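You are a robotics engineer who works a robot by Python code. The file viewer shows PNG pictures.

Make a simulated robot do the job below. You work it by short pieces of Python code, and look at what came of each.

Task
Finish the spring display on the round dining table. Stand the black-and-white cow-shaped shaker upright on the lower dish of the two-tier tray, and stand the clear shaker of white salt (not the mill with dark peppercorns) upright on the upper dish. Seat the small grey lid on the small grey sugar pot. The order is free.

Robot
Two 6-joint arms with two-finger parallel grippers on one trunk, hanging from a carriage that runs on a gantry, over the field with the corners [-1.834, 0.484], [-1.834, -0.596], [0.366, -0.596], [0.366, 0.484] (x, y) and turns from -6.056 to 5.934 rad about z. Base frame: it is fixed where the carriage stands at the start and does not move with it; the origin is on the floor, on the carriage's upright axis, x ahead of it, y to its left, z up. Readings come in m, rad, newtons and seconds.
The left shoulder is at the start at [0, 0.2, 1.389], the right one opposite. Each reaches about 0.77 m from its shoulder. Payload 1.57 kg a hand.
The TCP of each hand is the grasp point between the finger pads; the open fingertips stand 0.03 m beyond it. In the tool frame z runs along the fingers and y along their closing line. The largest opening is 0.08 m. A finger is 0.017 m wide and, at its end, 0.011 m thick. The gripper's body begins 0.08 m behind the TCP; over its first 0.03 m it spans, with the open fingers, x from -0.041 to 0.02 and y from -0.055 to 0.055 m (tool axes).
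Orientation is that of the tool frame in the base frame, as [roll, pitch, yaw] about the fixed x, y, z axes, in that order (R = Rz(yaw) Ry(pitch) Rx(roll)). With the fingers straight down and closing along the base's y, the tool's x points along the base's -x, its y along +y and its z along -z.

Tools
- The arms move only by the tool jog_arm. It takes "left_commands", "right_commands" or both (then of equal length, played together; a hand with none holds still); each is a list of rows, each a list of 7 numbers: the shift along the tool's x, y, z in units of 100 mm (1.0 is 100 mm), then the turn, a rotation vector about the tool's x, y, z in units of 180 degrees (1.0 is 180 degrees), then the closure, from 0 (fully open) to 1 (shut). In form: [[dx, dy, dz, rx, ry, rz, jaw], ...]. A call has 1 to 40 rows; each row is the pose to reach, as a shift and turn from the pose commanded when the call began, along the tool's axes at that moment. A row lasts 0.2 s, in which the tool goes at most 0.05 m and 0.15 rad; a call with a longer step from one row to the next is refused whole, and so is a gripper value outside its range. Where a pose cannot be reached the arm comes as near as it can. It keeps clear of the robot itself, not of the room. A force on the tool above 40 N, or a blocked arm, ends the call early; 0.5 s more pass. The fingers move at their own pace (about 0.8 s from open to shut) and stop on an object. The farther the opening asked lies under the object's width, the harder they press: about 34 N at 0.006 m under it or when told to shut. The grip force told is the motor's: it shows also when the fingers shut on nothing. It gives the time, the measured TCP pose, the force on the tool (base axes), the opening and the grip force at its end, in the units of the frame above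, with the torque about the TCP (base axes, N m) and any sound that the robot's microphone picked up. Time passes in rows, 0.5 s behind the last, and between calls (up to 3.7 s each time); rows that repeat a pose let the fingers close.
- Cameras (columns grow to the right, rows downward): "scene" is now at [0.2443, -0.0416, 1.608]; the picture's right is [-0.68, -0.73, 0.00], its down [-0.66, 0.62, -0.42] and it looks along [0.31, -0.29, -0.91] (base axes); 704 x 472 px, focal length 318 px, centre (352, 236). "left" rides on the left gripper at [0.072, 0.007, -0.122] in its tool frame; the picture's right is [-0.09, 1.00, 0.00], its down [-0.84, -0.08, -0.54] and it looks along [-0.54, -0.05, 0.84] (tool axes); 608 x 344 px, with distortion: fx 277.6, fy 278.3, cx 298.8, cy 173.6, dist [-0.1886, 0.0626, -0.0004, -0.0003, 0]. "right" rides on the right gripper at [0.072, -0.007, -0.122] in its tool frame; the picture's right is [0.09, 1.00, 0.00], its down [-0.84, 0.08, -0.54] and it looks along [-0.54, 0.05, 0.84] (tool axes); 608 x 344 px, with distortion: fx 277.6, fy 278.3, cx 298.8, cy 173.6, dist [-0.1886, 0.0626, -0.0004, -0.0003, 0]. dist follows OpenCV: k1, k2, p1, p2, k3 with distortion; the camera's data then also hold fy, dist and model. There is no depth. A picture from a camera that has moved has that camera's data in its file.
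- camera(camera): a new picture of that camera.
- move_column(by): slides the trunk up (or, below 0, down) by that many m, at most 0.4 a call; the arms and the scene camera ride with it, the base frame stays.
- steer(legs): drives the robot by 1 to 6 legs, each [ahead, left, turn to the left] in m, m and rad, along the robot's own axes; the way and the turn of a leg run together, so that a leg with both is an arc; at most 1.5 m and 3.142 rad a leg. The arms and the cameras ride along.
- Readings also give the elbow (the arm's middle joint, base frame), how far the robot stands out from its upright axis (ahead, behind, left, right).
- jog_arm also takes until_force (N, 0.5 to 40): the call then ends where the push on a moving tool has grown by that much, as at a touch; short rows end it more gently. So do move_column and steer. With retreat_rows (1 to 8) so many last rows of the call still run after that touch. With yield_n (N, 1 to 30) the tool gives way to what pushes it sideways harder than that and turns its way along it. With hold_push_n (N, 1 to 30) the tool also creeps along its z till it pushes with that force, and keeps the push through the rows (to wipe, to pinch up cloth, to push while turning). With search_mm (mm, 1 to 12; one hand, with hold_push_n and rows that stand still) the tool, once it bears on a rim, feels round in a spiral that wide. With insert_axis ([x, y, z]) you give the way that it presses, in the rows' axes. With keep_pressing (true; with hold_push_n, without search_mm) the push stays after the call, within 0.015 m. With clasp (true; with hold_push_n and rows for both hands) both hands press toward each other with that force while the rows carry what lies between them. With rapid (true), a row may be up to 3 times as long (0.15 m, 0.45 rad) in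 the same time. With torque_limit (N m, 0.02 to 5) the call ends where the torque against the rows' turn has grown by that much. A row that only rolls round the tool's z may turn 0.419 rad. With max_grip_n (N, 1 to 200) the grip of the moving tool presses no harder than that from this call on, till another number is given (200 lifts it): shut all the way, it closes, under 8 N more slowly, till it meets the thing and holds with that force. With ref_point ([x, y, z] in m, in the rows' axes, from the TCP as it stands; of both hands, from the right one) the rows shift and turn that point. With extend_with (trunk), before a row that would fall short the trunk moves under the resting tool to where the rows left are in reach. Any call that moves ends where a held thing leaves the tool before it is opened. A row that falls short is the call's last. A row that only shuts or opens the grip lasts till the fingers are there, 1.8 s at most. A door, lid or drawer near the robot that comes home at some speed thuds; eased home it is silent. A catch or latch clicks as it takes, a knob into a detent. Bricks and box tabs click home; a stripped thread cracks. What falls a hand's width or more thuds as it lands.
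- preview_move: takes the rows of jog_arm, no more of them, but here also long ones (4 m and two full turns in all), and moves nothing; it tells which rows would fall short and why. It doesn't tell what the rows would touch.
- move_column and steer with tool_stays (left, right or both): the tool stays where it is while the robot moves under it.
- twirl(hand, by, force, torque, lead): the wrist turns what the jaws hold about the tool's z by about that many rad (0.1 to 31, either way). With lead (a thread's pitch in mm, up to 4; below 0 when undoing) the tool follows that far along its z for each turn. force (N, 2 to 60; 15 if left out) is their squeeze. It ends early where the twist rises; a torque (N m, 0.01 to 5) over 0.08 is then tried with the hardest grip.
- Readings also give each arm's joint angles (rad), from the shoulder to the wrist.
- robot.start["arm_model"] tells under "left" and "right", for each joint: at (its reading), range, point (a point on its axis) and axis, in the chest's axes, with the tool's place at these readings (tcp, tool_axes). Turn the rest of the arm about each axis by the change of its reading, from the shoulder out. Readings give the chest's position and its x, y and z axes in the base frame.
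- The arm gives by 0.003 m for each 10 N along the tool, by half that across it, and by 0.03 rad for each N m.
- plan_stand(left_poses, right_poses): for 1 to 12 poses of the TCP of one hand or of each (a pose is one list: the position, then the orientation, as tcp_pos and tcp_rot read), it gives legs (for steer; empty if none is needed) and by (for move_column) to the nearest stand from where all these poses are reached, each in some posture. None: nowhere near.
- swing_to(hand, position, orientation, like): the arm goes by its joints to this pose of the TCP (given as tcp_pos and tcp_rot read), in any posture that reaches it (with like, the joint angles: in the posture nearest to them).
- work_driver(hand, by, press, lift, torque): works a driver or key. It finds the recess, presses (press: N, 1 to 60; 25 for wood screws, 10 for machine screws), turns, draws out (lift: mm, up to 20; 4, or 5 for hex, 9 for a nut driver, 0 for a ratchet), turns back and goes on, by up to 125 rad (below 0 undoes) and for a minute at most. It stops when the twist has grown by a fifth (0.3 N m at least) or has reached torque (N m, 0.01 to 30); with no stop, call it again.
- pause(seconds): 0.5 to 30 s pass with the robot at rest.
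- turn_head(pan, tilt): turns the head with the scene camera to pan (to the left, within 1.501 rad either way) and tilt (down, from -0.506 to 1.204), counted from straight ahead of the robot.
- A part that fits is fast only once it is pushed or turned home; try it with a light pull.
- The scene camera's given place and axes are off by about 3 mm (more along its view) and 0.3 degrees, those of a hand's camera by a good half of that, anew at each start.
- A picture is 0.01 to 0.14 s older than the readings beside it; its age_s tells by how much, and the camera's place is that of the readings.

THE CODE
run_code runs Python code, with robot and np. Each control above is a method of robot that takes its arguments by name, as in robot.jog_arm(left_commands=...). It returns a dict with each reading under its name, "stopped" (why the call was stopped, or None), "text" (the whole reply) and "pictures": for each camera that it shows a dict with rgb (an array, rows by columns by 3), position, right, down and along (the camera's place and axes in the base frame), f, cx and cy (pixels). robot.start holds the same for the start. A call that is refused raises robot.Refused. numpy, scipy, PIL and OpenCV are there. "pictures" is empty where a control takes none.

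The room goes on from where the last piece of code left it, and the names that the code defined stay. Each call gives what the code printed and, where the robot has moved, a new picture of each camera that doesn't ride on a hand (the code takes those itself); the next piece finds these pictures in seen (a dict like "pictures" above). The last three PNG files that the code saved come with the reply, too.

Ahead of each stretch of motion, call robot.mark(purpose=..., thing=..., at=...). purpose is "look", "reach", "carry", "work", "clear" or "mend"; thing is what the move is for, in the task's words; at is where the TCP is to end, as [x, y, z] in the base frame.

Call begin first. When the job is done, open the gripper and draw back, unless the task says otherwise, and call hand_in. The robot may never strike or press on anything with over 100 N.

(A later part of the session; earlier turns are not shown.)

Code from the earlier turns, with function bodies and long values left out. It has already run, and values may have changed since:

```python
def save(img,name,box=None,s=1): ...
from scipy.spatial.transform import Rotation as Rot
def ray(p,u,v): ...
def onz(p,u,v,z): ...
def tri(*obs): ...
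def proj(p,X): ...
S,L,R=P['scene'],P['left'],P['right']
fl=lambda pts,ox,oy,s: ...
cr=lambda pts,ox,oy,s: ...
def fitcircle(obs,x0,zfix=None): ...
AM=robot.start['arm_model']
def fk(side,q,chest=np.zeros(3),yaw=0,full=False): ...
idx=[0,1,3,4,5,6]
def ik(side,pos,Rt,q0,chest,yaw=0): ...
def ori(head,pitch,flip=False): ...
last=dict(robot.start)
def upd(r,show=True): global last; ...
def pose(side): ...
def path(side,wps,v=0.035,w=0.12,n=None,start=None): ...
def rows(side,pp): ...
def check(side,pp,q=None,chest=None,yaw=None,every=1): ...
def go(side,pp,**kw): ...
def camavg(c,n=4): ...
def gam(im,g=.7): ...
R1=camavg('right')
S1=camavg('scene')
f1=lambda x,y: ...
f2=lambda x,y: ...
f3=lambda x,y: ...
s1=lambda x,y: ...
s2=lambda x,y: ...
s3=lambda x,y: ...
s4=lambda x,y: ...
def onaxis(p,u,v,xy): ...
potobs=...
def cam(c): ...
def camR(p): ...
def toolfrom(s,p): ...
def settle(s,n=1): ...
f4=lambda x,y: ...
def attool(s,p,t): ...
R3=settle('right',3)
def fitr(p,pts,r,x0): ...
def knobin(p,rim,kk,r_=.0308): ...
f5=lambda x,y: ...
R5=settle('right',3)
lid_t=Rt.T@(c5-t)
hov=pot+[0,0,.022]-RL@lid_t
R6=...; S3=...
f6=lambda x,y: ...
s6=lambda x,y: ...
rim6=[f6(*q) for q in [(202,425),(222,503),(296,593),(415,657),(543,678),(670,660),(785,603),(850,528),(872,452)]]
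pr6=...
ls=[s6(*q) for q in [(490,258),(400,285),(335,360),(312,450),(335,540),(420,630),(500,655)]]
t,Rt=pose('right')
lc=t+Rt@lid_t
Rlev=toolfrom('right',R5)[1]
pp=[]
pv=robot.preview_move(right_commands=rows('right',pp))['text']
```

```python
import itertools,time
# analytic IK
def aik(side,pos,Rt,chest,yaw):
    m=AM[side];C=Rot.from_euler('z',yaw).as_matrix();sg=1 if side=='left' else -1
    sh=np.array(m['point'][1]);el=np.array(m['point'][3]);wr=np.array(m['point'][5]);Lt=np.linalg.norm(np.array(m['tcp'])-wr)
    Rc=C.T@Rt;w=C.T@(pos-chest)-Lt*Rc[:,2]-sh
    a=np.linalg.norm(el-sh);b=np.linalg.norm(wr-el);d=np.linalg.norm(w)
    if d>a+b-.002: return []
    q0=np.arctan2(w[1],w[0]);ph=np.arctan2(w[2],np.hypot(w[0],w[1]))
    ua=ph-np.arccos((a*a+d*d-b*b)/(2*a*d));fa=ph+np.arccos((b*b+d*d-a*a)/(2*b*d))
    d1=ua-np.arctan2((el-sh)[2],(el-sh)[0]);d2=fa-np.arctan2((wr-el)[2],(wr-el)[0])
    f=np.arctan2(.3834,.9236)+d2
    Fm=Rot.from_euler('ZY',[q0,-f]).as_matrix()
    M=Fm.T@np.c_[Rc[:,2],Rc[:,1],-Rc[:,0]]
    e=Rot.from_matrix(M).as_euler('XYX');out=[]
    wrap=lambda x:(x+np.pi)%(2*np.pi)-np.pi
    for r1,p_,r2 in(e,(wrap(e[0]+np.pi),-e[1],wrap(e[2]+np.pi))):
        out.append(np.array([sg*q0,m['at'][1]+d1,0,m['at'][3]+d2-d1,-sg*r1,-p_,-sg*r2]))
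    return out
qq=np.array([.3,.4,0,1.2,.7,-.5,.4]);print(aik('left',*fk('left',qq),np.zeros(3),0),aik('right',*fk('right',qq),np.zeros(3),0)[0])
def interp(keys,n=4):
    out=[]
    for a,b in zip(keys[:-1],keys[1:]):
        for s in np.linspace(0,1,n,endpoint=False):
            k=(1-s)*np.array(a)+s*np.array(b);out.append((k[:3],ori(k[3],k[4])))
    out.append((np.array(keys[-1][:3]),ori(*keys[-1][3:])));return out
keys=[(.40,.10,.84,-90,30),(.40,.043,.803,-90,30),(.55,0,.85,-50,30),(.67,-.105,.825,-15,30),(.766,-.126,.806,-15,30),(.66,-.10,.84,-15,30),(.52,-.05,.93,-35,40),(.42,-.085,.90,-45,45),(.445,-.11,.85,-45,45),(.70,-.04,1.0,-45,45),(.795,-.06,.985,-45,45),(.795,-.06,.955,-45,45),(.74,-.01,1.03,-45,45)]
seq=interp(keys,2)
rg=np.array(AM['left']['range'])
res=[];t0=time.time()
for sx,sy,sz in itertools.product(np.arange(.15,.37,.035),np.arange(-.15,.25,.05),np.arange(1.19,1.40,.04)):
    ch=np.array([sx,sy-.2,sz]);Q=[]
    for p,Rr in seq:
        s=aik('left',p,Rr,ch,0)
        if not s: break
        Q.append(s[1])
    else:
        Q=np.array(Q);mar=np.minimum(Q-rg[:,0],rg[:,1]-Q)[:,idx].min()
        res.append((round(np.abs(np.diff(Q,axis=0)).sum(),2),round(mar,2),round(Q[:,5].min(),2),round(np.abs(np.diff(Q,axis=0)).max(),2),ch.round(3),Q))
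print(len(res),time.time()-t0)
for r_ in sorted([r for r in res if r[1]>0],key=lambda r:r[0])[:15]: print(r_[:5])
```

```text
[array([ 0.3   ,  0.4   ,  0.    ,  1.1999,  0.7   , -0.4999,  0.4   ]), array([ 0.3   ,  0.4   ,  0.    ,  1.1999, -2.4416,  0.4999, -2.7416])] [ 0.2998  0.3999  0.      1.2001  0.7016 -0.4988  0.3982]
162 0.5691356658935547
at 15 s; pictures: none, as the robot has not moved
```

```python
def show(keys,ch,yaw=0,n=2,side='left'):
    for p,Rr in interp(keys,n):
        s=aik(side,p,Rr,np.array(ch),yaw)
        print(p.round(3),*( [s[0][idx].round(2),s[1][4:].round(2),'elbow',fk(side,s[0],np.array(ch),yaw,True)[2][3].round(2)] if s else ['out']))
show(keys,(.27,-.12,1.27));print();show(keys,(.22,-.27,1.27))
```

```text
[0.4  0.1  0.84] [ 1.03 -0.06  1.72  0.8  -2.47 -2.17] [-2.34  2.47  0.97] elbow [0.28 0.09 0.97]
[0.4   0.072 0.822] [ 0.96 -0.14  1.71  0.79 -2.37 -2.19] [-2.36  2.37  0.96] elbow [0.27 0.07 0.97]
[0.4   0.043 0.803] [ 0.88 -0.2   1.69  0.79 -2.25 -2.19] [-2.36  2.25  0.95] elbow [0.25 0.06 0.97]
[0.475 0.022 0.826] [ 0.74 -0.27  1.86  1.02 -1.91 -1.76] [-2.12  1.91  1.38] elbow [0.23 0.05 0.97]
[0.55 0.   0.85] [ 0.42 -0.33  2.    1.01 -1.38 -1.35] [-2.13  1.38  1.8 ] elbow [0.21 0.05 0.97]
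[ 0.61  -0.052  0.837] [-0.15 -0.3   1.93  0.57 -0.7  -0.67] [-2.57  0.7   2.47] elbow [0.21 0.09 0.97]
[ 0.67  -0.105  0.825] [-0.56 -0.06  1.65 -0.46 -0.62  0.54] [ 2.68  0.62 -2.6 ] elbow [0.28 0.07 0.97]
[ 0.718 -0.115  0.816] [-0.51  0.1   1.42 -0.43 -0.53  0.5 ] [ 2.71  0.53 -2.64] elbow [0.33 0.05 0.97]
[ 0.766 -0.126  0.806] [-0.47  0.29  1.12 -0.46 -0.41  0.53] [ 2.68  0.41 -2.61] elbow [0.38 0.03 0.99]
[ 0.713 -0.113  0.823] [-0.51  0.08  1.49 -0.41 -0.57  0.47] [ 2.74  0.57 -2.67] elbow [0.32 0.05 0.97]
[ 0.66 -0.1   0.84] [-0.57 -0.1   1.76 -0.43 -0.68  0.5 ] [ 2.71  0.68 -2.64] elbow [0.27 0.08 0.97]
[ 0.59  -0.075  0.885] [-0.46 -0.32  2.21 -0.03 -0.93  0.03] [ 3.11  0.93 -3.11] elbow [0.21 0.11 0.97]
[ 0.52 -0.05  0.93] [-0.28 -0.47  2.57  0.27 -1.27 -0.3 ] [-2.87  1.27  2.84] elbow [0.17 0.11 0.98]
[ 0.47  -0.068  0.915] [-0.51 -0.61  2.6   0.15 -1.17 -0.19] [-2.99  1.17  2.95] elbow [0.14 0.15 1.  ]
[ 0.42  -0.085  0.9  ] [-0.95 -0.7   2.59 -0.13 -1.12  0.17] [ 3.01  1.12 -2.97] elbow [0.17 0.22 1.02]
[ 0.432 -0.098  0.875] [-0.91 -0.64  2.47 -0.1  -1.05  0.14] [ 3.04  1.05 -3.  ] elbow [0.18 0.2  1.01]
[ 0.445 -0.11   0.85 ] [-0.89 -0.58  2.34 -0.09 -0.98  0.12] [ 3.05  0.98 -3.02] elbow [0.18 0.19 1.  ]
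[ 0.572 -0.075  0.925] [-0.22 -0.15  2.38  0.39 -1.54 -0.44] [-2.75  1.54  2.7 ] elbow [0.26 0.08 0.97]
[ 0.7  -0.04  1.  ] [-0.02  0.37  2.07  0.52 -1.79 -0.47] [-2.62  1.79  2.67] elbow [0.41 0.08 1.  ]
[ 0.748 -0.05   0.992] [-0.05  0.48  1.83  0.5  -1.67 -0.52] [-2.64  1.67  2.62] elbow [0.44 0.07 1.02]
[ 0.795 -0.06   0.985] [-0.07  0.61  1.56  0.49 -1.53 -0.58] [-2.66  1.53  2.56] elbow [0.47 0.07 1.04]
[ 0.795 -0.06   0.97 ] [-0.07  0.58  1.53  0.49 -1.48 -0.6 ] [-2.65  1.48  2.54] elbow [0.46 0.07 1.04]
[ 0.795 -0.06   0.955] [-0.07  0.57  1.5   0.49 -1.44 -0.63] [-2.65  1.44  2.52] elbow [0.46 0.07 1.03]
[ 0.768 -0.035  0.992] [-0.01  0.53  1.73  0.52 -1.64 -0.57] [-2.62  1.64  2.57] elbow [0.45 0.08 1.03]
[ 0.74 -0.01  1.03] [ 0.06  0.54  1.92  0.58 -1.83 -0.51] [-2.56  1.83  2.63] elbow [0.45 0.09 1.03]

[0.4  0.1  0.84] [ 1.11  0.53  0.88  0.55 -2.32 -2.5 ] [-2.59  2.32  0.64] elbow [0.3  0.09 1.02]
[0.4   0.072 0.822] [ 1.08  0.43  0.96  0.58 -2.3  -2.47] [-2.56  2.3   0.67] elbow [0.29 0.07 1.01]
[0.4   0.043 0.803] [ 1.04  0.34  1.02  0.6  -2.25 -2.45] [-2.54  2.25  0.69] elbow [0.29 0.05 1.  ]
[0.475 0.022 0.826] [ 0.97  0.22  1.31  0.93 -2.07 -1.95] [-2.21  2.07  1.19] elbow [0.28 0.01 0.98]
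[0.55 0.   0.85] [ 0.82  0.1   1.57  1.06 -1.73 -1.54] [-2.09  1.73  1.6 ] elbow [ 0.26 -0.02  0.97]
[ 0.61  -0.052  0.837] [ 0.5  -0.04  1.69  0.96 -1.18 -1.23] [-2.18  1.18  1.91] elbow [ 0.24 -0.06  0.97]
[ 0.67  -0.105  0.825] [ 0.06 -0.02  1.61  0.49 -0.62 -0.57] [-2.65  0.62  2.57] elbow [ 0.25 -0.07  0.97]
[ 0.718 -0.115  0.816] [ 0.02  0.15  1.37  0.49 -0.53 -0.57] [-2.65  0.53  2.57] elbow [ 0.3  -0.07  0.98]
[ 0.766 -0.126  0.806] [-0.01  0.34  1.04  0.57 -0.4  -0.66] [-2.57  0.4   2.48] elbow [ 0.35 -0.07  1.  ]
[ 0.713 -0.113  0.823] [ 0.03  0.12  1.43  0.47 -0.57 -0.55] [-2.67  0.57  2.59] elbow [ 0.29 -0.07  0.97]
[ 0.66 -0.1   0.84] [ 0.08 -0.06  1.72  0.48 -0.69 -0.55] [-2.67  0.69  2.59] elbow [ 0.24 -0.07  0.97]
[ 0.59  -0.075  0.885] [ 0.35 -0.16  2.08  0.67 -1.21 -0.79] [-2.48  1.21  2.35] elbow [ 0.2  -0.08  0.97]
[ 0.52 -0.05  0.93] [ 0.64 -0.15  2.34  0.83 -1.75 -0.91] [-2.31  1.75  2.24] elbow [ 0.21 -0.08  0.97]
[ 0.47  -0.068  0.915] [ 0.73 -0.28  2.42  0.86 -1.85 -1.05] [-2.28  1.85  2.09] elbow [ 0.18 -0.1   0.97]
[ 0.42  -0.085  0.9  ] [ 0.84 -0.42  2.47  0.86 -1.94 -1.25] [-2.28  1.94  1.89] elbow [ 0.16 -0.14  0.98]
[ 0.432 -0.098  0.875] [ 0.71 -0.45  2.38  0.8  -1.77 -1.26] [-2.34  1.77  1.88] elbow [ 0.14 -0.14  0.98]
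[ 0.445 -0.11   0.85 ] [ 0.58 -0.45  2.27  0.76 -1.6  -1.25] [-2.38  1.6   1.9 ] elbow [ 0.13 -0.13  0.98]
[ 0.572 -0.075  0.925] [ 0.42  0.07  2.14  0.75 -1.79 -0.88] [-2.4   1.79  2.27] elbow [ 0.27 -0.05  0.97]
[ 0.7  -0.04  1.  ] [ 0.37  0.57  1.69  0.73 -1.81 -0.81] [-2.41  1.81  2.33] elbow [ 0.4  -0.    1.03]
[ 0.748 -0.05   0.992] [ 0.31  0.69  1.43  0.68 -1.67 -0.86] [-2.46  1.67  2.28] elbow [ 0.43 -0.    1.06]
[ 0.795 -0.06   0.985] [ 0.26  0.84  1.1   0.66 -1.49 -0.95] [-2.48  1.49  2.2 ] elbow [ 0.46 -0.01  1.09]
[ 0.795 -0.06   0.97 ] [ 0.26  0.82  1.06  0.66 -1.45 -0.98] [-2.48  1.45  2.16] elbow [ 0.46 -0.01  1.09]
[ 0.795 -0.06   0.955] [ 0.26  0.81  1.02  0.67 -1.41 -1.01] [-2.47  1.41  2.13] elbow [ 0.45 -0.01  1.09]
[ 0.768 -0.035  0.992] [ 0.33  0.77  1.27  0.69 -1.61 -0.93] [-2.45  1.61  2.21] elbow [0.44 0.01 1.08]
[ 0.74 -0.01  1.03] [ 0.4   0.77  1.44  0.74 -1.78 -0.86] [-2.41  1.78  2.28] elbow [0.44 0.02 1.08]
at 15 s; pictures: none, as the robot has not moved
```

```python
t,Rt=pose('right')
robot.mark(purpose='work',thing='small grey lid',at=list(map(float,t-[0,0,.002])))
go('right',[(t-[0,0,.0015],Rt,1),(t-[0,0,.003],Rt,1),(t-[0,0,.003],Rt,1)])
R8=settle('right',3)
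save(gam(R8['rgb'][::-1,::-1]),'a.png',(230,180,390,344),7)
print('mill cap',tri((L,*fl([(922,402)],318,134,5)[0]),(R,*fl([(937,500)],78,134,5)[0])))
print('mill base',tri((L,*fl([(922,605)],318,134,5)[0]),(R,*fl([(922,720)],78,134,5)[0])))
```

```text
time: 15.8
right_tcp_pos: [0.4762, -0.275, 0.8487]
right_tcp_rot: [-3.139, 0.529, 3.001]
right_ft_force: [-2.0, 1.3, 5.3]
right_moment: [0.04, 0.05, 0.03]
right_opening: 0.0109
right_grasp_force: 6.3
right_joint angles: [0.159, 0.38, 0.0, 1.002, 0.009, -0.853, -0.023]
right_elbow: [0.1411, -0.2202, 1.1213]
right joints allow a turn about the tool's z of: [2.967, -2.967]
trunk travel left (down, up): [-0.548, 0.088]
chest position: [-0.0002, -0.0, 1.39]
rest pose [ 0.4758 -0.2745  0.8489] [-3.1414  0.5281  3.0004]
mill cap (array([ 0.7798, -0.1294,  0.9471]), [0.0005, 0.0005])
mill base (array([ 0.7816, -0.1287,  0.8781]), [0.0002, 0.0002])
at 16 s; pictures: scene, a.png
```

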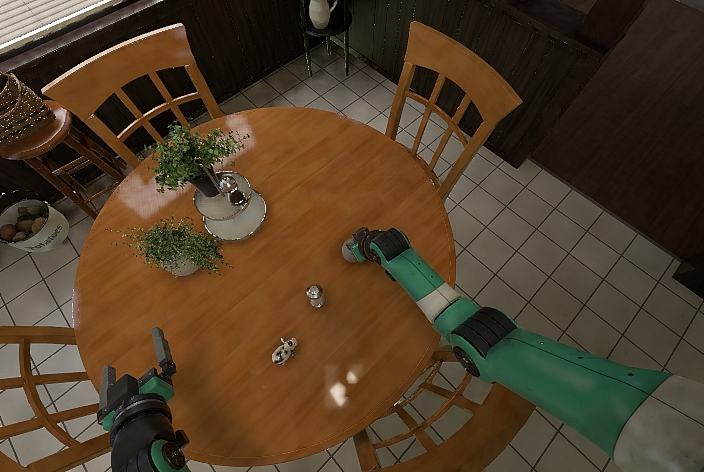

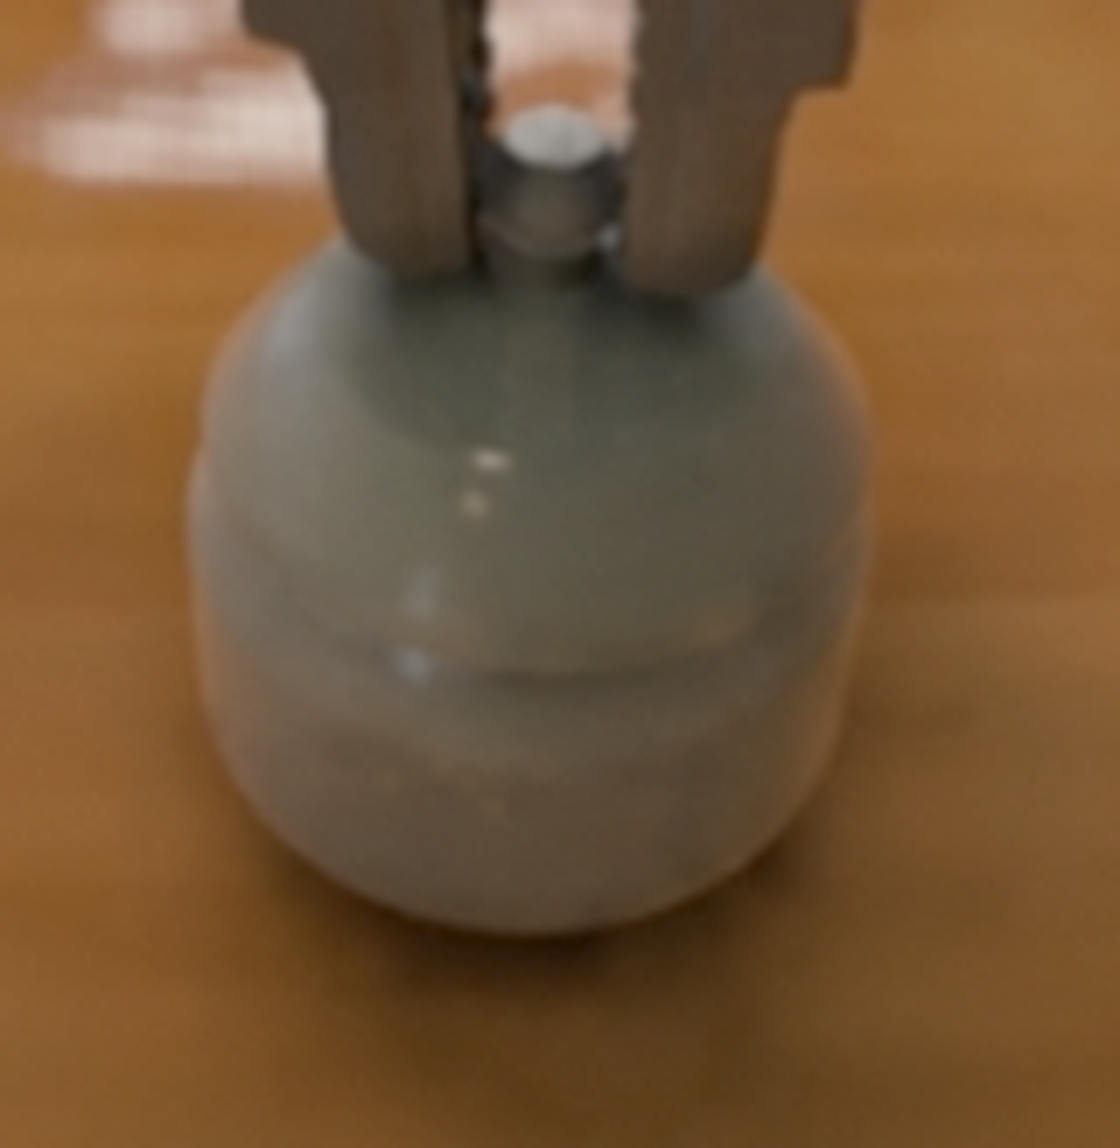

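```python
last['right_tcp_pos']=np.array(last['right_tcp_pos'])-[0,0,.003]
t,Rt=pose('right');t1=t+[0,0,.003]
e1=t1+[-.022,.004,.028]
pp=[(t1,Rt,1),(t1,Rt,.6),(t1+[-.005,.001,.008],ori(-8,59),.55),(t1+[-.014,.002,.019],ori(-8,56),.45),(e1,ori(-8,53),.35)]
pv=robot.preview_move(right_commands=rows('right',pp))['text'];print(pv)
if 'fall short' not in pv:
    robot.mark(purpose='clear',thing='small grey lid',at=list(map(float,e1)))
    go('right',pp)
    R9=settle('right',2)
    save(gam(R9['rgb'][::-1,::-1]),'a.png',(230,180,390,344),6)
    RS=ori(8,42);cap=np.array([.451,-.119,.847])
    pre=cap-0.075*RS[:,2]
    pp=path('right',[((.415,-.21,.897),ori(-1,46),.15),(pre,RS,.15)],v=.028)
    pv=robot.preview_move(right_commands=rows('right',pp))['text'];print(pv)
    if 'fall short' not in pv:
        robot.mark(purpose='reach',thing='clear shaker of white salt',at=list(map(float,pre)))
        go('right',pp)
        R10=settle('right',3);S5=camavg('scene')
        save(gam(R10['rgb'][::-1,::-1]),'b.png',None,2)
        save(gam(R10['rgb'][::-1,::-1]),'c.png',(230,180,390,344),7)
```

```text
every row is in reach
time: 17.8
right_tcp_pos: [0.4541, -0.2686, 0.8776]
right_tcp_rot: [-3.131, 0.647, 3.007]
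right_ft_force: [0.6, -0.5, 0.4]
right_moment: [-0.03, -0.01, -0.02]
right_opening: 0.0521
right_grasp_force: 0.0
right_joint angles: [0.152, 0.19, 0.0, 1.356, -0.002, -0.901, -0.012]
right_elbow: [0.0914, -0.2115, 1.0977]
right joints allow a turn about the tool's z of: [2.967, -2.967]
trunk travel left (down, up): [-0.548, 0.088]
chest position: [-0.0001, 0.0001, 1.3898]
rest pose [ 0.4544 -0.2689  0.8781] [-3.1328  0.6456  3.0051]
every row is in reach
time: 20.1
right_tcp_pos: [0.3959, -0.1272, 0.8972]
right_tcp_rot: [3.141, 0.836, -3.002]
right_ft_force: [0.4, 0.0, -0.4]
right_moment: [0.0, -0.02, 0.01]
right_opening: 0.0681
right_grasp_force: 0.0
right_joint angles: [-0.211, -0.108, 0.0, 1.669, -0.079, -0.726, 0.106]
right_elbow: [-0.0021, -0.2026, 1.0826]
right joints allow a turn about the tool's z of: [2.793, -2.967]
trunk travel left (down, up): [-0.548, 0.088]
chest position: [-0.0002, 0.0001, 1.3898]
rest pose [ 0.3953 -0.1269  0.897 ] [ 3.1373  0.8359 -3.0006]
at 20 s; pictures: scene, a.png, b.png, c.png
```

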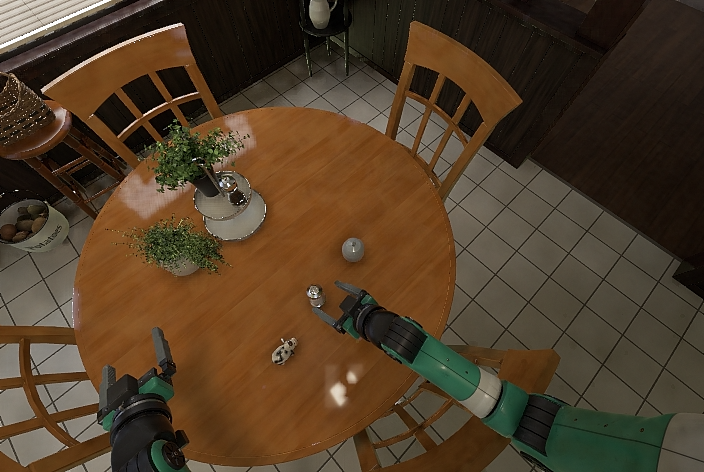

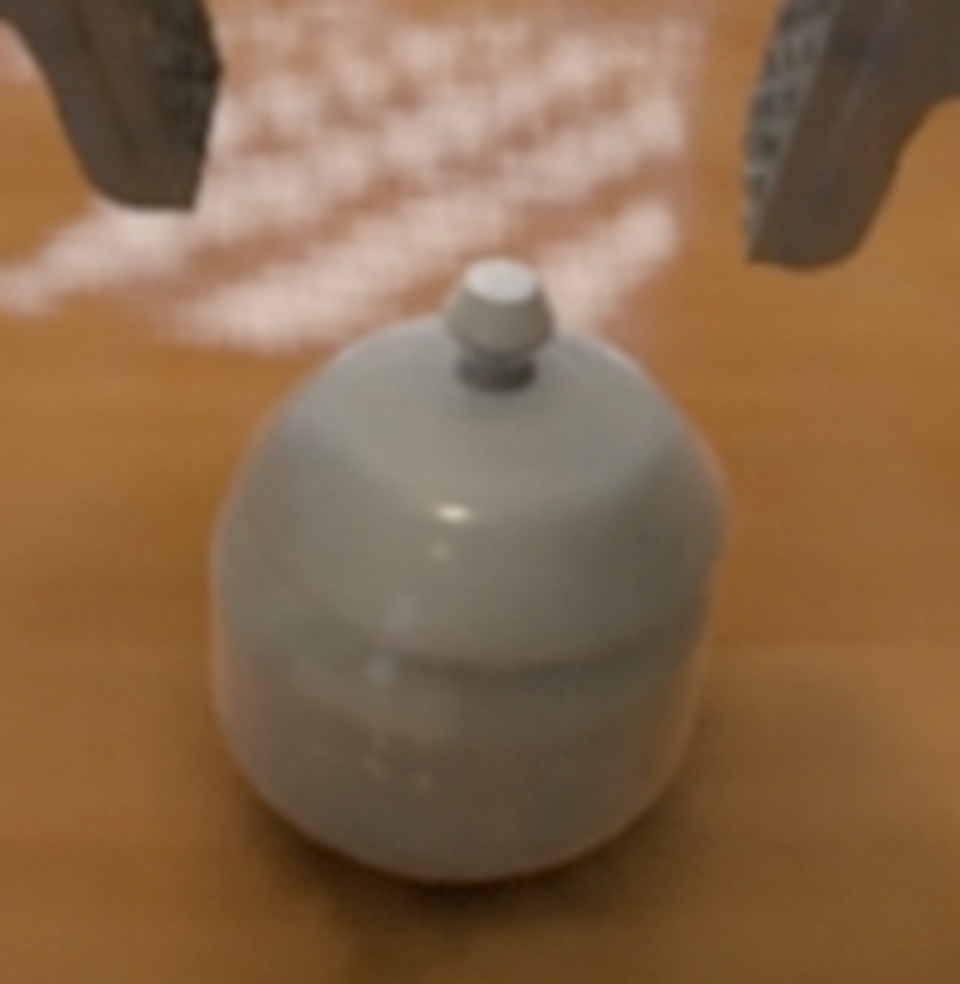

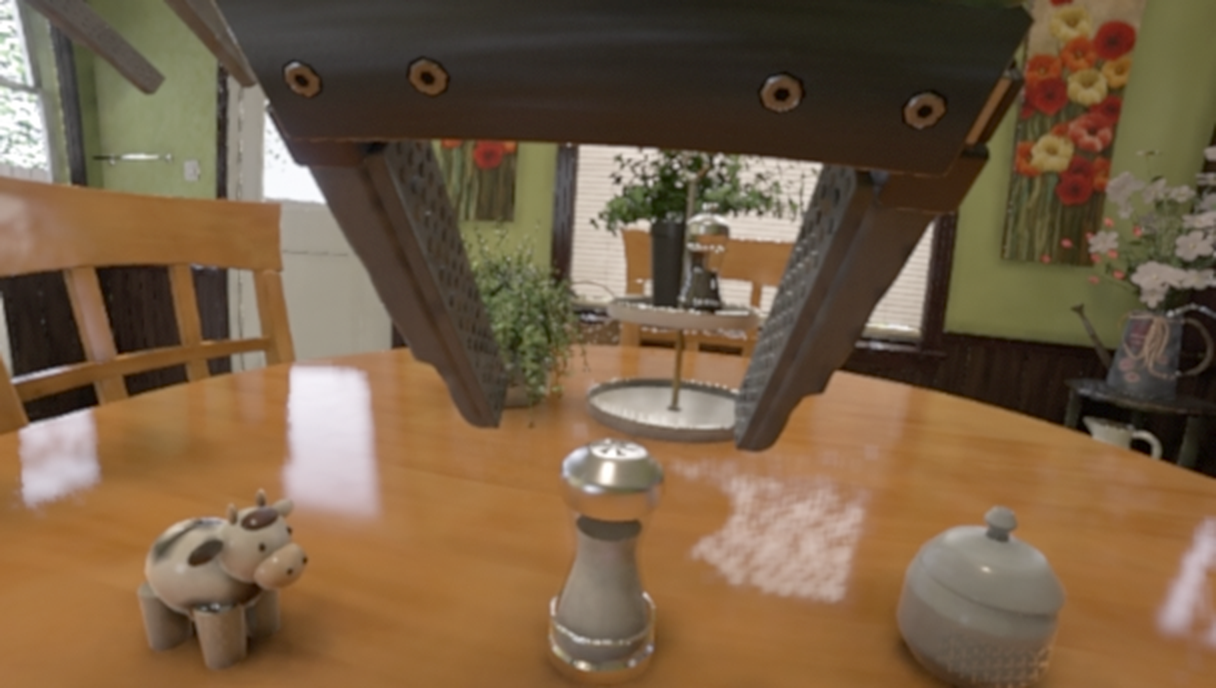

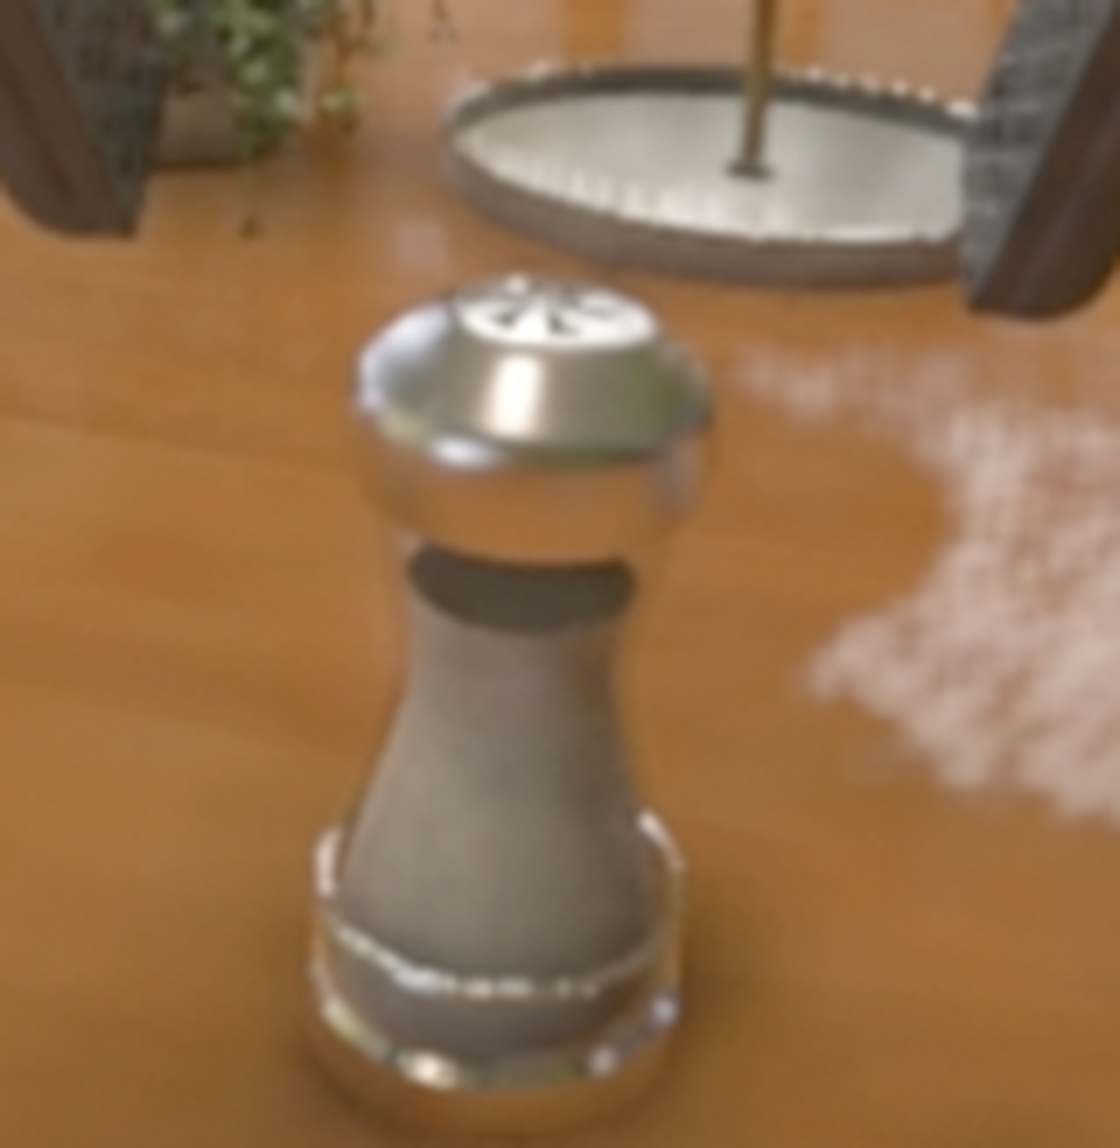

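```python
fb=lambda x,y:fl([(x,y)],0,0,2)[0]
print('top',tri((R1,*f2(187,92)),(R10,*f6(552,313))))
cw=tri((R1,*f2(190,133)),(R10,*f6(536,400)),(R3,*fb(349,168)));print('cap',cw)
print('base',tri((R1,*f2(232,535)),(R10,*f6(495,1010)),(R3,*fb(364,324))))
for a,b in [((355,388),(716,412)),((378,490),(678,515)),((400,650),(625,660)),((314,860),(685,890)),((308,1010),(680,1040))]:
    A=onaxis(R10,*f6(*a),cw[0][:2]);B=onaxis(R10,*f6(*b),cw[0][:2]);print('  ',(A+B)/2,np.linalg.norm(A-B))
print('post base',tri((L,*fl([(797,880)],318,134,5)[0]),(R,*fl([(871,982)],78,134,5)[0]),(R10,*f6(750,168))))
save(gam(R10['rgb'][::-1,::-1]),'a.png',(55,235,165,344),9)
save(gam(R10['rgb'][::-1,::-1]),'b.png',(435,240,545,344),9)
save(gam(S5['rgb']),'c.png',(333,230,373,270),20)
```

```text
top (array([ 0.4497, -0.1189,  0.8531]), [0.0, 0.0])
cap (array([ 0.4553, -0.1166,  0.8418]), [0.0024, 0.001, 0.0014])
base (array([ 0.4498, -0.1188,  0.7649]), [0.0016, 0.0011, 0.0005])
   [ 0.4534 -0.117   0.8414] 0.03937089129261063
   [ 0.4539 -0.1169  0.8289] 0.03332470852775449
   [ 0.4544 -0.1162  0.8095] 0.025616758689067005
   [ 0.4529 -0.1168  0.7807] 0.043805458646717976
   [ 0.4528 -0.1174  0.7587] 0.0453036867289369
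post base (array([ 0.8213, -0.1077,  0.7649]), [0.0005, 0.0013, 0.0012])
at 20 s; pictures: a.png, b.png, c.png
```

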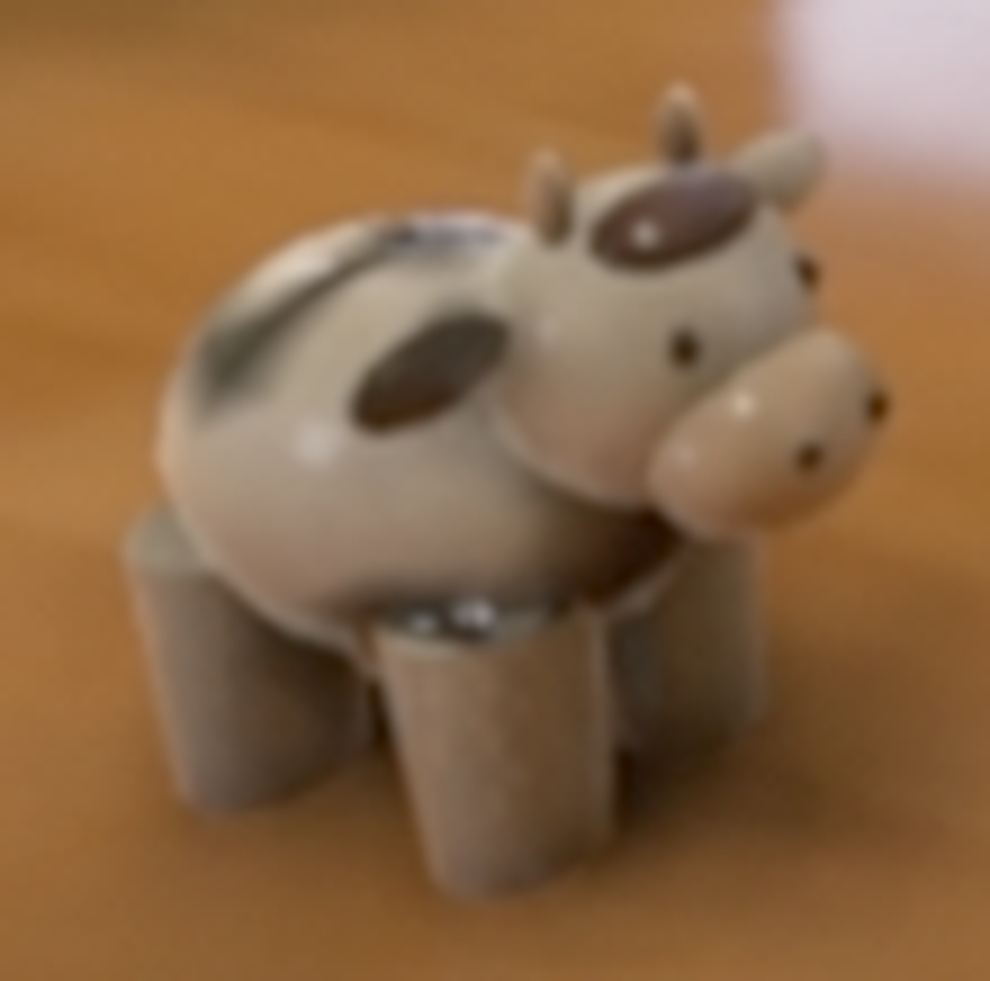

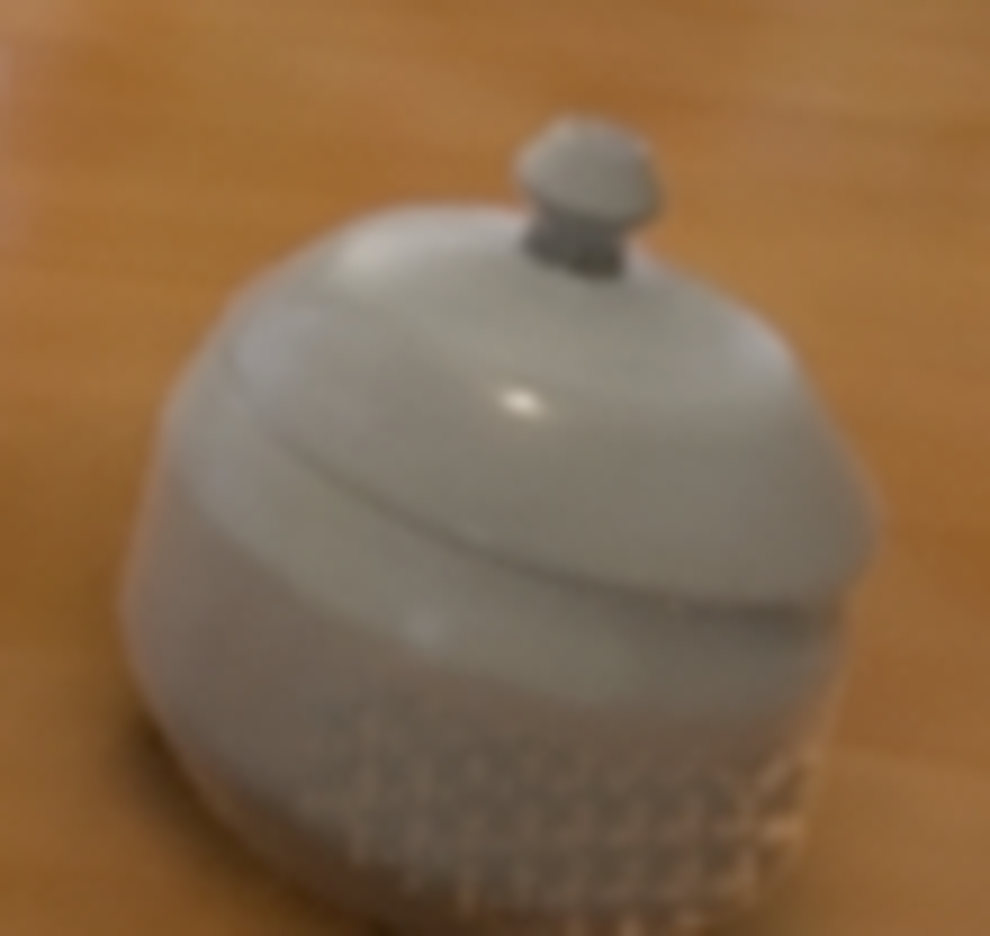

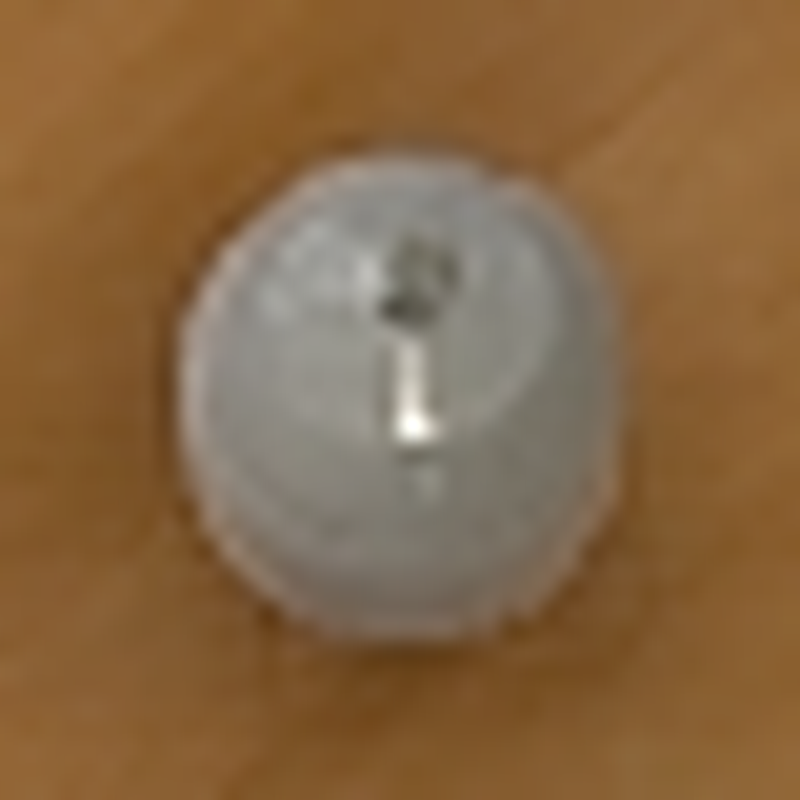

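```python
f9=lambda x,y:fl([(x,y)],230,180,6)[0]; f10=lambda x,y:fl([(x,y)],435,240,9)[0]; fc=lambda x,y:fl([(x,y)],55,235,9)[0]
print('knob top',tri((R9,*f9(500,281)),(R10,*f10(600,135))),'scene',onz(S5,354.25,243.4,.835))
print('lid rim',fitcircle([(R9,[f9(*q) for q in[(232,490),(255,560),(330,630),(420,660),(500,668),(600,650),(680,608),(729,510)]]),(R10,[f10(*q) for q in[(224,335),(260,415),(350,490),(450,543),(560,578),(680,602),(790,606),(855,580),(884,525)]])],[.48,-.277,.805,.029]))
print('pot shoulder',fitcircle([(R9,[f9(*q) for q in[(211,560),(240,640),(340,712),(470,745),(600,722),(690,655),(713,590)]]),(R10,[f10(*q) for q in[(163,420),(190,495),(280,575),(400,638),(520,678),(640,703),(760,703),(840,650)]])],[.48,-.277,.798,.03]))
for n,a,b in [('tuft',(610,235),(672,218)),('eye',(635,330),(685,348)),('eye2',(735,280),(806,270)),('near ear',(335,392),(365,412)),('horn tip',(472,190),(545,155)),('horn2 tip',(592,150),(680,85)),('nostril',(765,410),(810,457)),('nostril2',(815,375),(877,405)),('head',(590,345),(650,335)),('body',(355,500),(425,435)),('front foot',(535,810),(522,840)),('rear foot',(245,795),(275,750))]:
    print(n,tri((R1,*f3(*a)),(R10,*fc(*b))))
```

```text
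knob top (array([ 0.4814, -0.277 ,  0.8339]), [0.0002, 0.0002]) scene [ 0.4879 -0.2787  0.835 ]
lid rim (array([ 0.481 , -0.2768,  0.8052,  0.029 ]), np.float64(0.48))
pot shoulder (array([ 0.4823, -0.2753,  0.7949,  0.0304]), np.float64(0.24))
tuft (array([ 0.3964, -0.0022,  0.8262]), [0.0003, 0.0003])
eye (array([ 0.3919, -0.0068,  0.8183]), [0.0001, 0.0001])
eye2 (array([ 0.4059, -0.006 ,  0.818 ]), [0.0002, 0.0002])
near ear (array([0.3742, 0.0062, 0.8192]), [0.0001, 0.0001])
horn tip (array([0.3911, 0.0051, 0.8324]), [0.0001, 0.0001])
horn2 tip (array([0.4081, 0.0082, 0.8307]), [0.0003, 0.0003])
nostril (array([ 0.3957, -0.0147,  0.8086]), [0.0002, 0.0002])
nostril2 (array([ 0.4034, -0.0147,  0.8091]), [0.0001, 0.0001])
head (array([0.3973, 0.0032, 0.8142]), [0.0001, 0.0001])
body (array([0.3998, 0.0349, 0.7952]), [0.0002, 0.0002])
front foot (array([0.3913, 0.0184, 0.7647]), [0.0001, 0.0001])
rear foot (array([0.3908, 0.0462, 0.7662]), [0.0001, 0.0001])
at 20 s; pictures: none, as the robot has not moved
```

```python
def marg(side,poses,ch,yaw=0):
    rg=np.array(AM[side]['range']);m=9
    for p,Rr in poses:
        s=aik(side,np.array(p),Rr,np.array(ch),yaw)
        if not s: return -9
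        q=s[0];m=min(m,np.minimum(q-rg[:,0],rg[:,1]-q)[idx].min(),(q[3]-.55)*.5)
    return m
post=np.array([.8218,-.108]);spot=post+.046*np.array([np.cos(np.radians(113)),np.sin(np.radians(113))]);print(spot)
cow=np.array([.400,.033,.796])
for pit in(38,42):
  Rp=ori(-50,pit);tp=np.r_[spot,.948]-.012*Rp[:,2]
  sp=[(tp,Rp),(tp+[0,0,.03],Rp),(tp+[-.06,.04,.04],Rp),(tp-.05*Rp[:,2],Rp)]
  Rc=ori(-90,30);tc=cow-.012*Rc[:,2]
  cp=[(tc,Rc),(tc-.07*Rc[:,2],Rc),(tc+[0,0,.04],Rc)]
  res=[]
  for x,y,z,yw in itertools.product(np.arange(.15,.365,.035),np.arange(.15,.45,.03),(1.30,1.33,1.36,1.39),(0,-.2,-.4,.2)):
    a=marg('right',sp,(x,y,z),yw)
    if a<0: continue
    b=marg('left',cp,(x,y,z),yw);res.append((round(min(a,b),3),round(a,3),round(b,3),round(x,3),round(y,3),z,yw))
  res.sort(reverse=True);print(pit);[print(*r) for r in res[:6]];print('z=1.39');[print(*r) for r in [r for r in res if r[5]==1.39][:8]]
```

```text
[ 0.8038 -0.0657]
38
z=1.39
42
z=1.39
at 20 s; pictures: none, as the robot has not moved
```

```python
Rp=ori(-50,38);tp=np.r_[spot,.948]-.012*Rp[:,2]
for ch in[(.25,.35,1.39),(.25,.45,1.39),(.32,.45,1.46),(.3,.35,1.46),(.29,.25,1.46)]:
    print(ch)
    for p in(tp,tp+[0,0,.03],tp+[-.06,.04,.04],tp-.05*Rp[:,2]):
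        s=aik('right',p,Rp,np.array(ch),0);print('  ',s[0][idx].round(2) if s else 'out')
```

```text
(0.25, 0.35, 1.39)
   [ 0.17  0.68  0.67 -0.82 -0.77  1.14]
   [ 0.17  0.63  0.9  -0.71 -0.9   0.98]
   [ 0.09  0.36  1.42 -0.66 -1.14  0.87]
   [ 0.1   0.5   1.15 -0.69 -1.03  0.94]
(0.25, 0.45, 1.39)
   out
   [ 0.38  0.83  0.52 -0.7  -0.62  0.92]
   [ 0.34  0.44  1.29 -0.51 -0.96  0.66]
   [ 0.34  0.6   0.98 -0.58 -0.83  0.77]
(0.32, 0.45, 1.46)
   out
   [ 0.44  0.54  0.77 -0.68 -0.55  0.88]
   [ 0.41  0.21  1.34 -0.53 -0.77  0.69]
   [ 0.4   0.36  1.08 -0.61 -0.68  0.8 ]
(0.3, 0.35, 1.46)
   [ 0.19  0.57  0.57 -1.03 -0.62  1.4 ]
   [ 0.19  0.47  0.89 -0.81 -0.76  1.12]
   [ 0.1   0.19  1.37 -0.73 -0.96  1.01]
   [ 0.12  0.34  1.12 -0.78 -0.87  1.09]
(0.29, 0.25, 1.46)
   [-0.07  0.61  0.49 -1.08 -0.8   1.62]
   [-0.07  0.49  0.85 -0.91 -0.94  1.35]
   [-0.2   0.25  1.29 -0.85 -1.16  1.27]
   [-0.15  0.39  1.04 -0.89 -1.05  1.34]
at 20 s; pictures: none, as the robot has not moved
```

```python
for pit,hd in((35,-42),(32,-45),(32,-50)):
  Rp=ori(hd,pit);tp=np.r_[spot,.948]-.012*Rp[:,2]
  sp=[(tp-[0,0,.005],Rp),(tp+[0,0,.022],Rp),(tp+[-.04,.02,.025],ori(hd+10,pit)),(tp+[-.10,.03,.03],ori(-20,pit)),(tp-.035*Rp[:,2],Rp)]
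  res=[]
  for x,y in itertools.product(np.arange(.2,.365,.01),np.arange(.25,.47,.02)):
    res.append((round(marg('right',sp,(x,y,1.39)),3),round(x,3),round(y,3)))
  res.sort(reverse=True);print(pit,hd,[tuple(map(float,r)) for r in res[:14]])
```

```text
35 -42 [(0.113, 0.25, 0.35), (0.105, 0.26, 0.37), (0.105, 0.26, 0.35), (0.104, 0.26, 0.39), (0.104, 0.25, 0.37), (0.096, 0.27, 0.37), (0.094, 0.27, 0.35), (0.094, 0.24, 0.33), (0.093, 0.27, 0.39), (0.092, 0.25, 0.33), (0.09, 0.27, 0.41), (0.089, 0.26, 0.41), (0.088, 0.28, 0.37), (0.087, 0.27, 0.43)]
32 -45 [(0.169, 0.28, 0.39), (0.16, 0.28, 0.41), (0.159, 0.29, 0.39), (0.155, 0.27, 0.37), (0.149, 0.3, 0.39), (0.148, 0.29, 0.41), (0.144, 0.27, 0.39), (0.142, 0.28, 0.37), (0.14, 0.31, 0.39), (0.137, 0.29, 0.43), (0.136, 0.3, 0.41), (0.13, 0.32, 0.39), (0.13, 0.29, 0.37), (0.129, 0.26, 0.35)]
32 -50 [(0.146, 0.29, 0.41), (0.134, 0.3, 0.41), (0.133, 0.29, 0.43), (0.124, 0.31, 0.41), (0.124, 0.3, 0.43), (0.117, 0.28, 0.41), (0.116, 0.28, 0.39), (0.113, 0.3, 0.45), (0.112, 0.32, 0.41), (0.109, 0.31, 0.43), (0.103, 0.29, 0.39), (0.1, 0.33, 0.41), (0.096, 0.31, 0.45), (0.095, 0.32, 0.43)]
at 20 s; pictures: none, as the robot has not moved
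```

```python
RS=ori(8,33);cap=np.array([.450,-.1188,.843])
g=cap-RS@np.array([.002,-.001,.012])
pp=path('right',[(g,RS,.2)],v=.018)
pv=robot.preview_move(right_commands=rows('right',pp))['text'];print(pv)
if 'fall short' not in pv:
    robot.mark(purpose='reach',thing='clear shaker of white salt',at=list(map(float,g)))
    go('right',pp)
    R11=settle('right',3);S6=camavg('scene')
    save(gam(R11['rgb'][::-1,::-1]),'a.png',(200,120,420,344),5)
    save(gam(S6['rgb']),'b.png',(290,268,350,328),15)
```

```text
every row is in reach
time: 21.6
right_tcp_pos: [0.4401, -0.1192, 0.8526]
right_tcp_rot: [3.134, 0.998, -3.006]
right_ft_force: [0.3, -0.1, -0.2]
right_moment: [0.0, -0.01, -0.03]
right_opening: 0.0651
right_grasp_force: 0.1
right_joint angles: [-0.202, 0.058, 0.0, 1.155, -0.218, -0.222, 0.25]
right_elbow: [0.0507, -0.1881, 1.0886]
right joints allow a turn about the tool's z of: [2.793, -3.316]
trunk travel left (down, up): [-0.548, 0.088]
chest position: [-0.0002, 0.0001, 1.3898]
rest pose [ 0.4414 -0.1196  0.8512] [ 3.1322  0.9947 -3.0064]
at 22 s; pictures: scene, a.png, b.png
```

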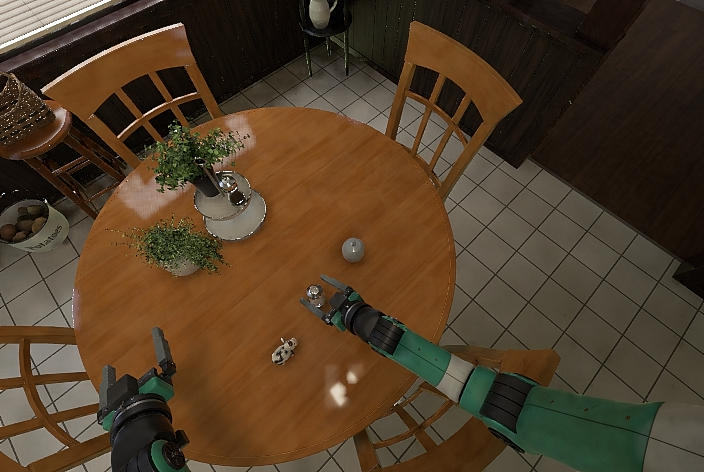

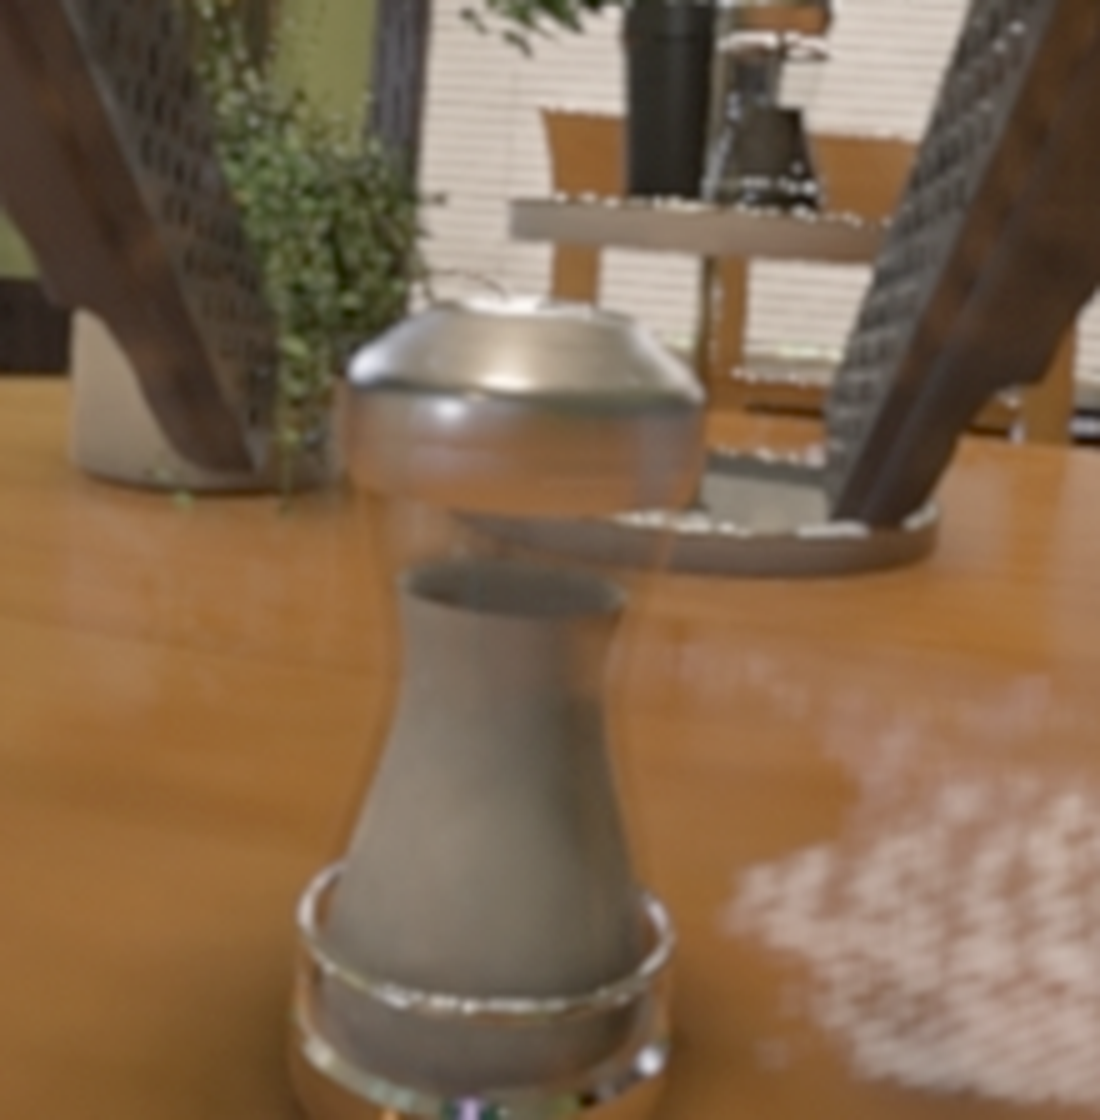

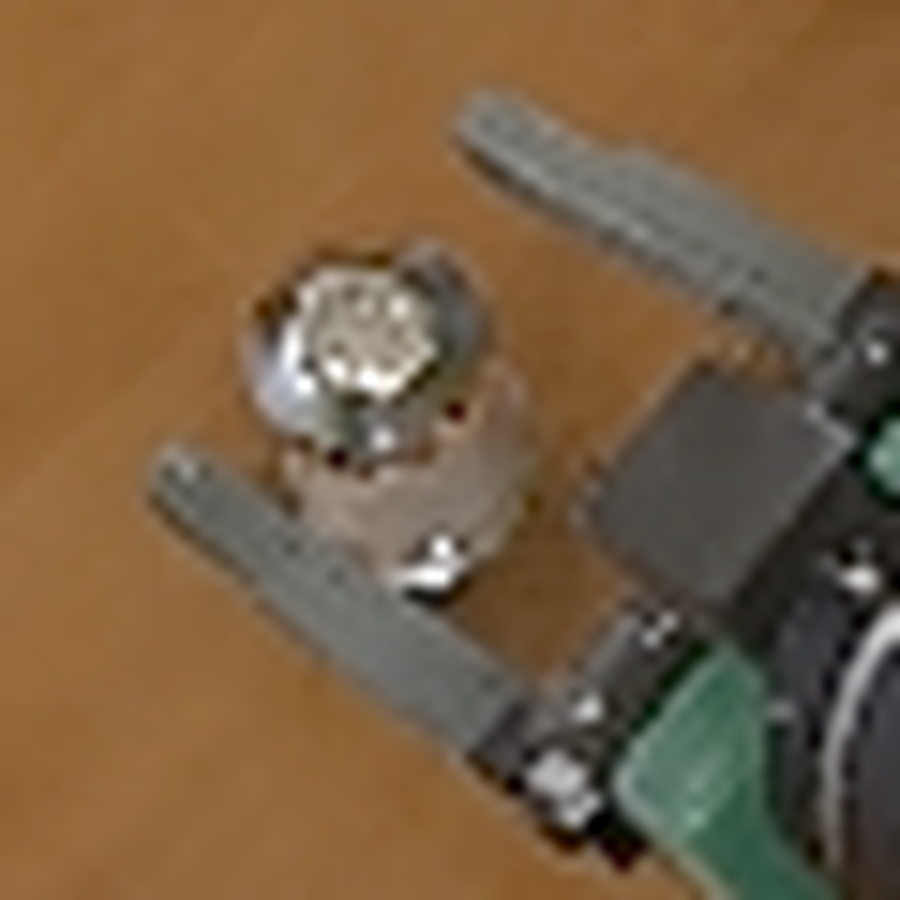

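```python
f11=lambda x,y:fl([(x,y)],200,120,5)[0]
t,Rt=pose('right')
k=onaxis(R11,*f11(525,425),[.450,-.1188]);kt_=Rt.T@(k-t);print(k,kt_)
gp=t+Rt[:,1]*(kt_[1]+.0012)+np.array([0,0,-np.clip((kt_[0]-.0015)/.84,0,.006)]);print(gp-t)
robot.mark(purpose='reach',thing='clear shaker of white salt',at=list(map(float,gp)))
go('right',[(gp,Rt,0.3),(gp,Rt,1.0),(gp,Rt,1.0)],max_grip_n=22)
R12=settle('right',3)
save(gam(R12['rgb'][::-1,::-1]),'a.png',(200,120,420,344),5)
```

```text
[ 0.4497 -0.1172  0.8377] [0.0067 0.0011 0.0145]
[-0.0003  0.0023 -0.006 ]
time: 23.2
right_tcp_pos: [0.441, -0.1187, 0.8455]
right_tcp_rot: [3.14, 1.0, -3.006]
right_ft_force: [-0.6, 0.5, 0.7]
right_mean force: [0.22, -0.17, -0.32]
right_moment: [0.03, 0.02, -0.02]
right_opening: 0.0398
right_grasp_force: 19.6
right_joint angles: [-0.218, 0.073, 0.0, 1.101, -0.38, -0.188, 0.421]
right_elbow: [0.0524, -0.1883, 1.0885]
right joints allow a turn about the tool's z of: [2.618, -3.491]
trunk travel left (down, up): [-0.548, 0.088]
chest position: [-0.0002, 0.0001, 1.3898]
rest pose [ 0.4411 -0.1195  0.8436] [ 3.138   0.9998 -3.0108]
at 23 s; pictures: scene, a.png
```

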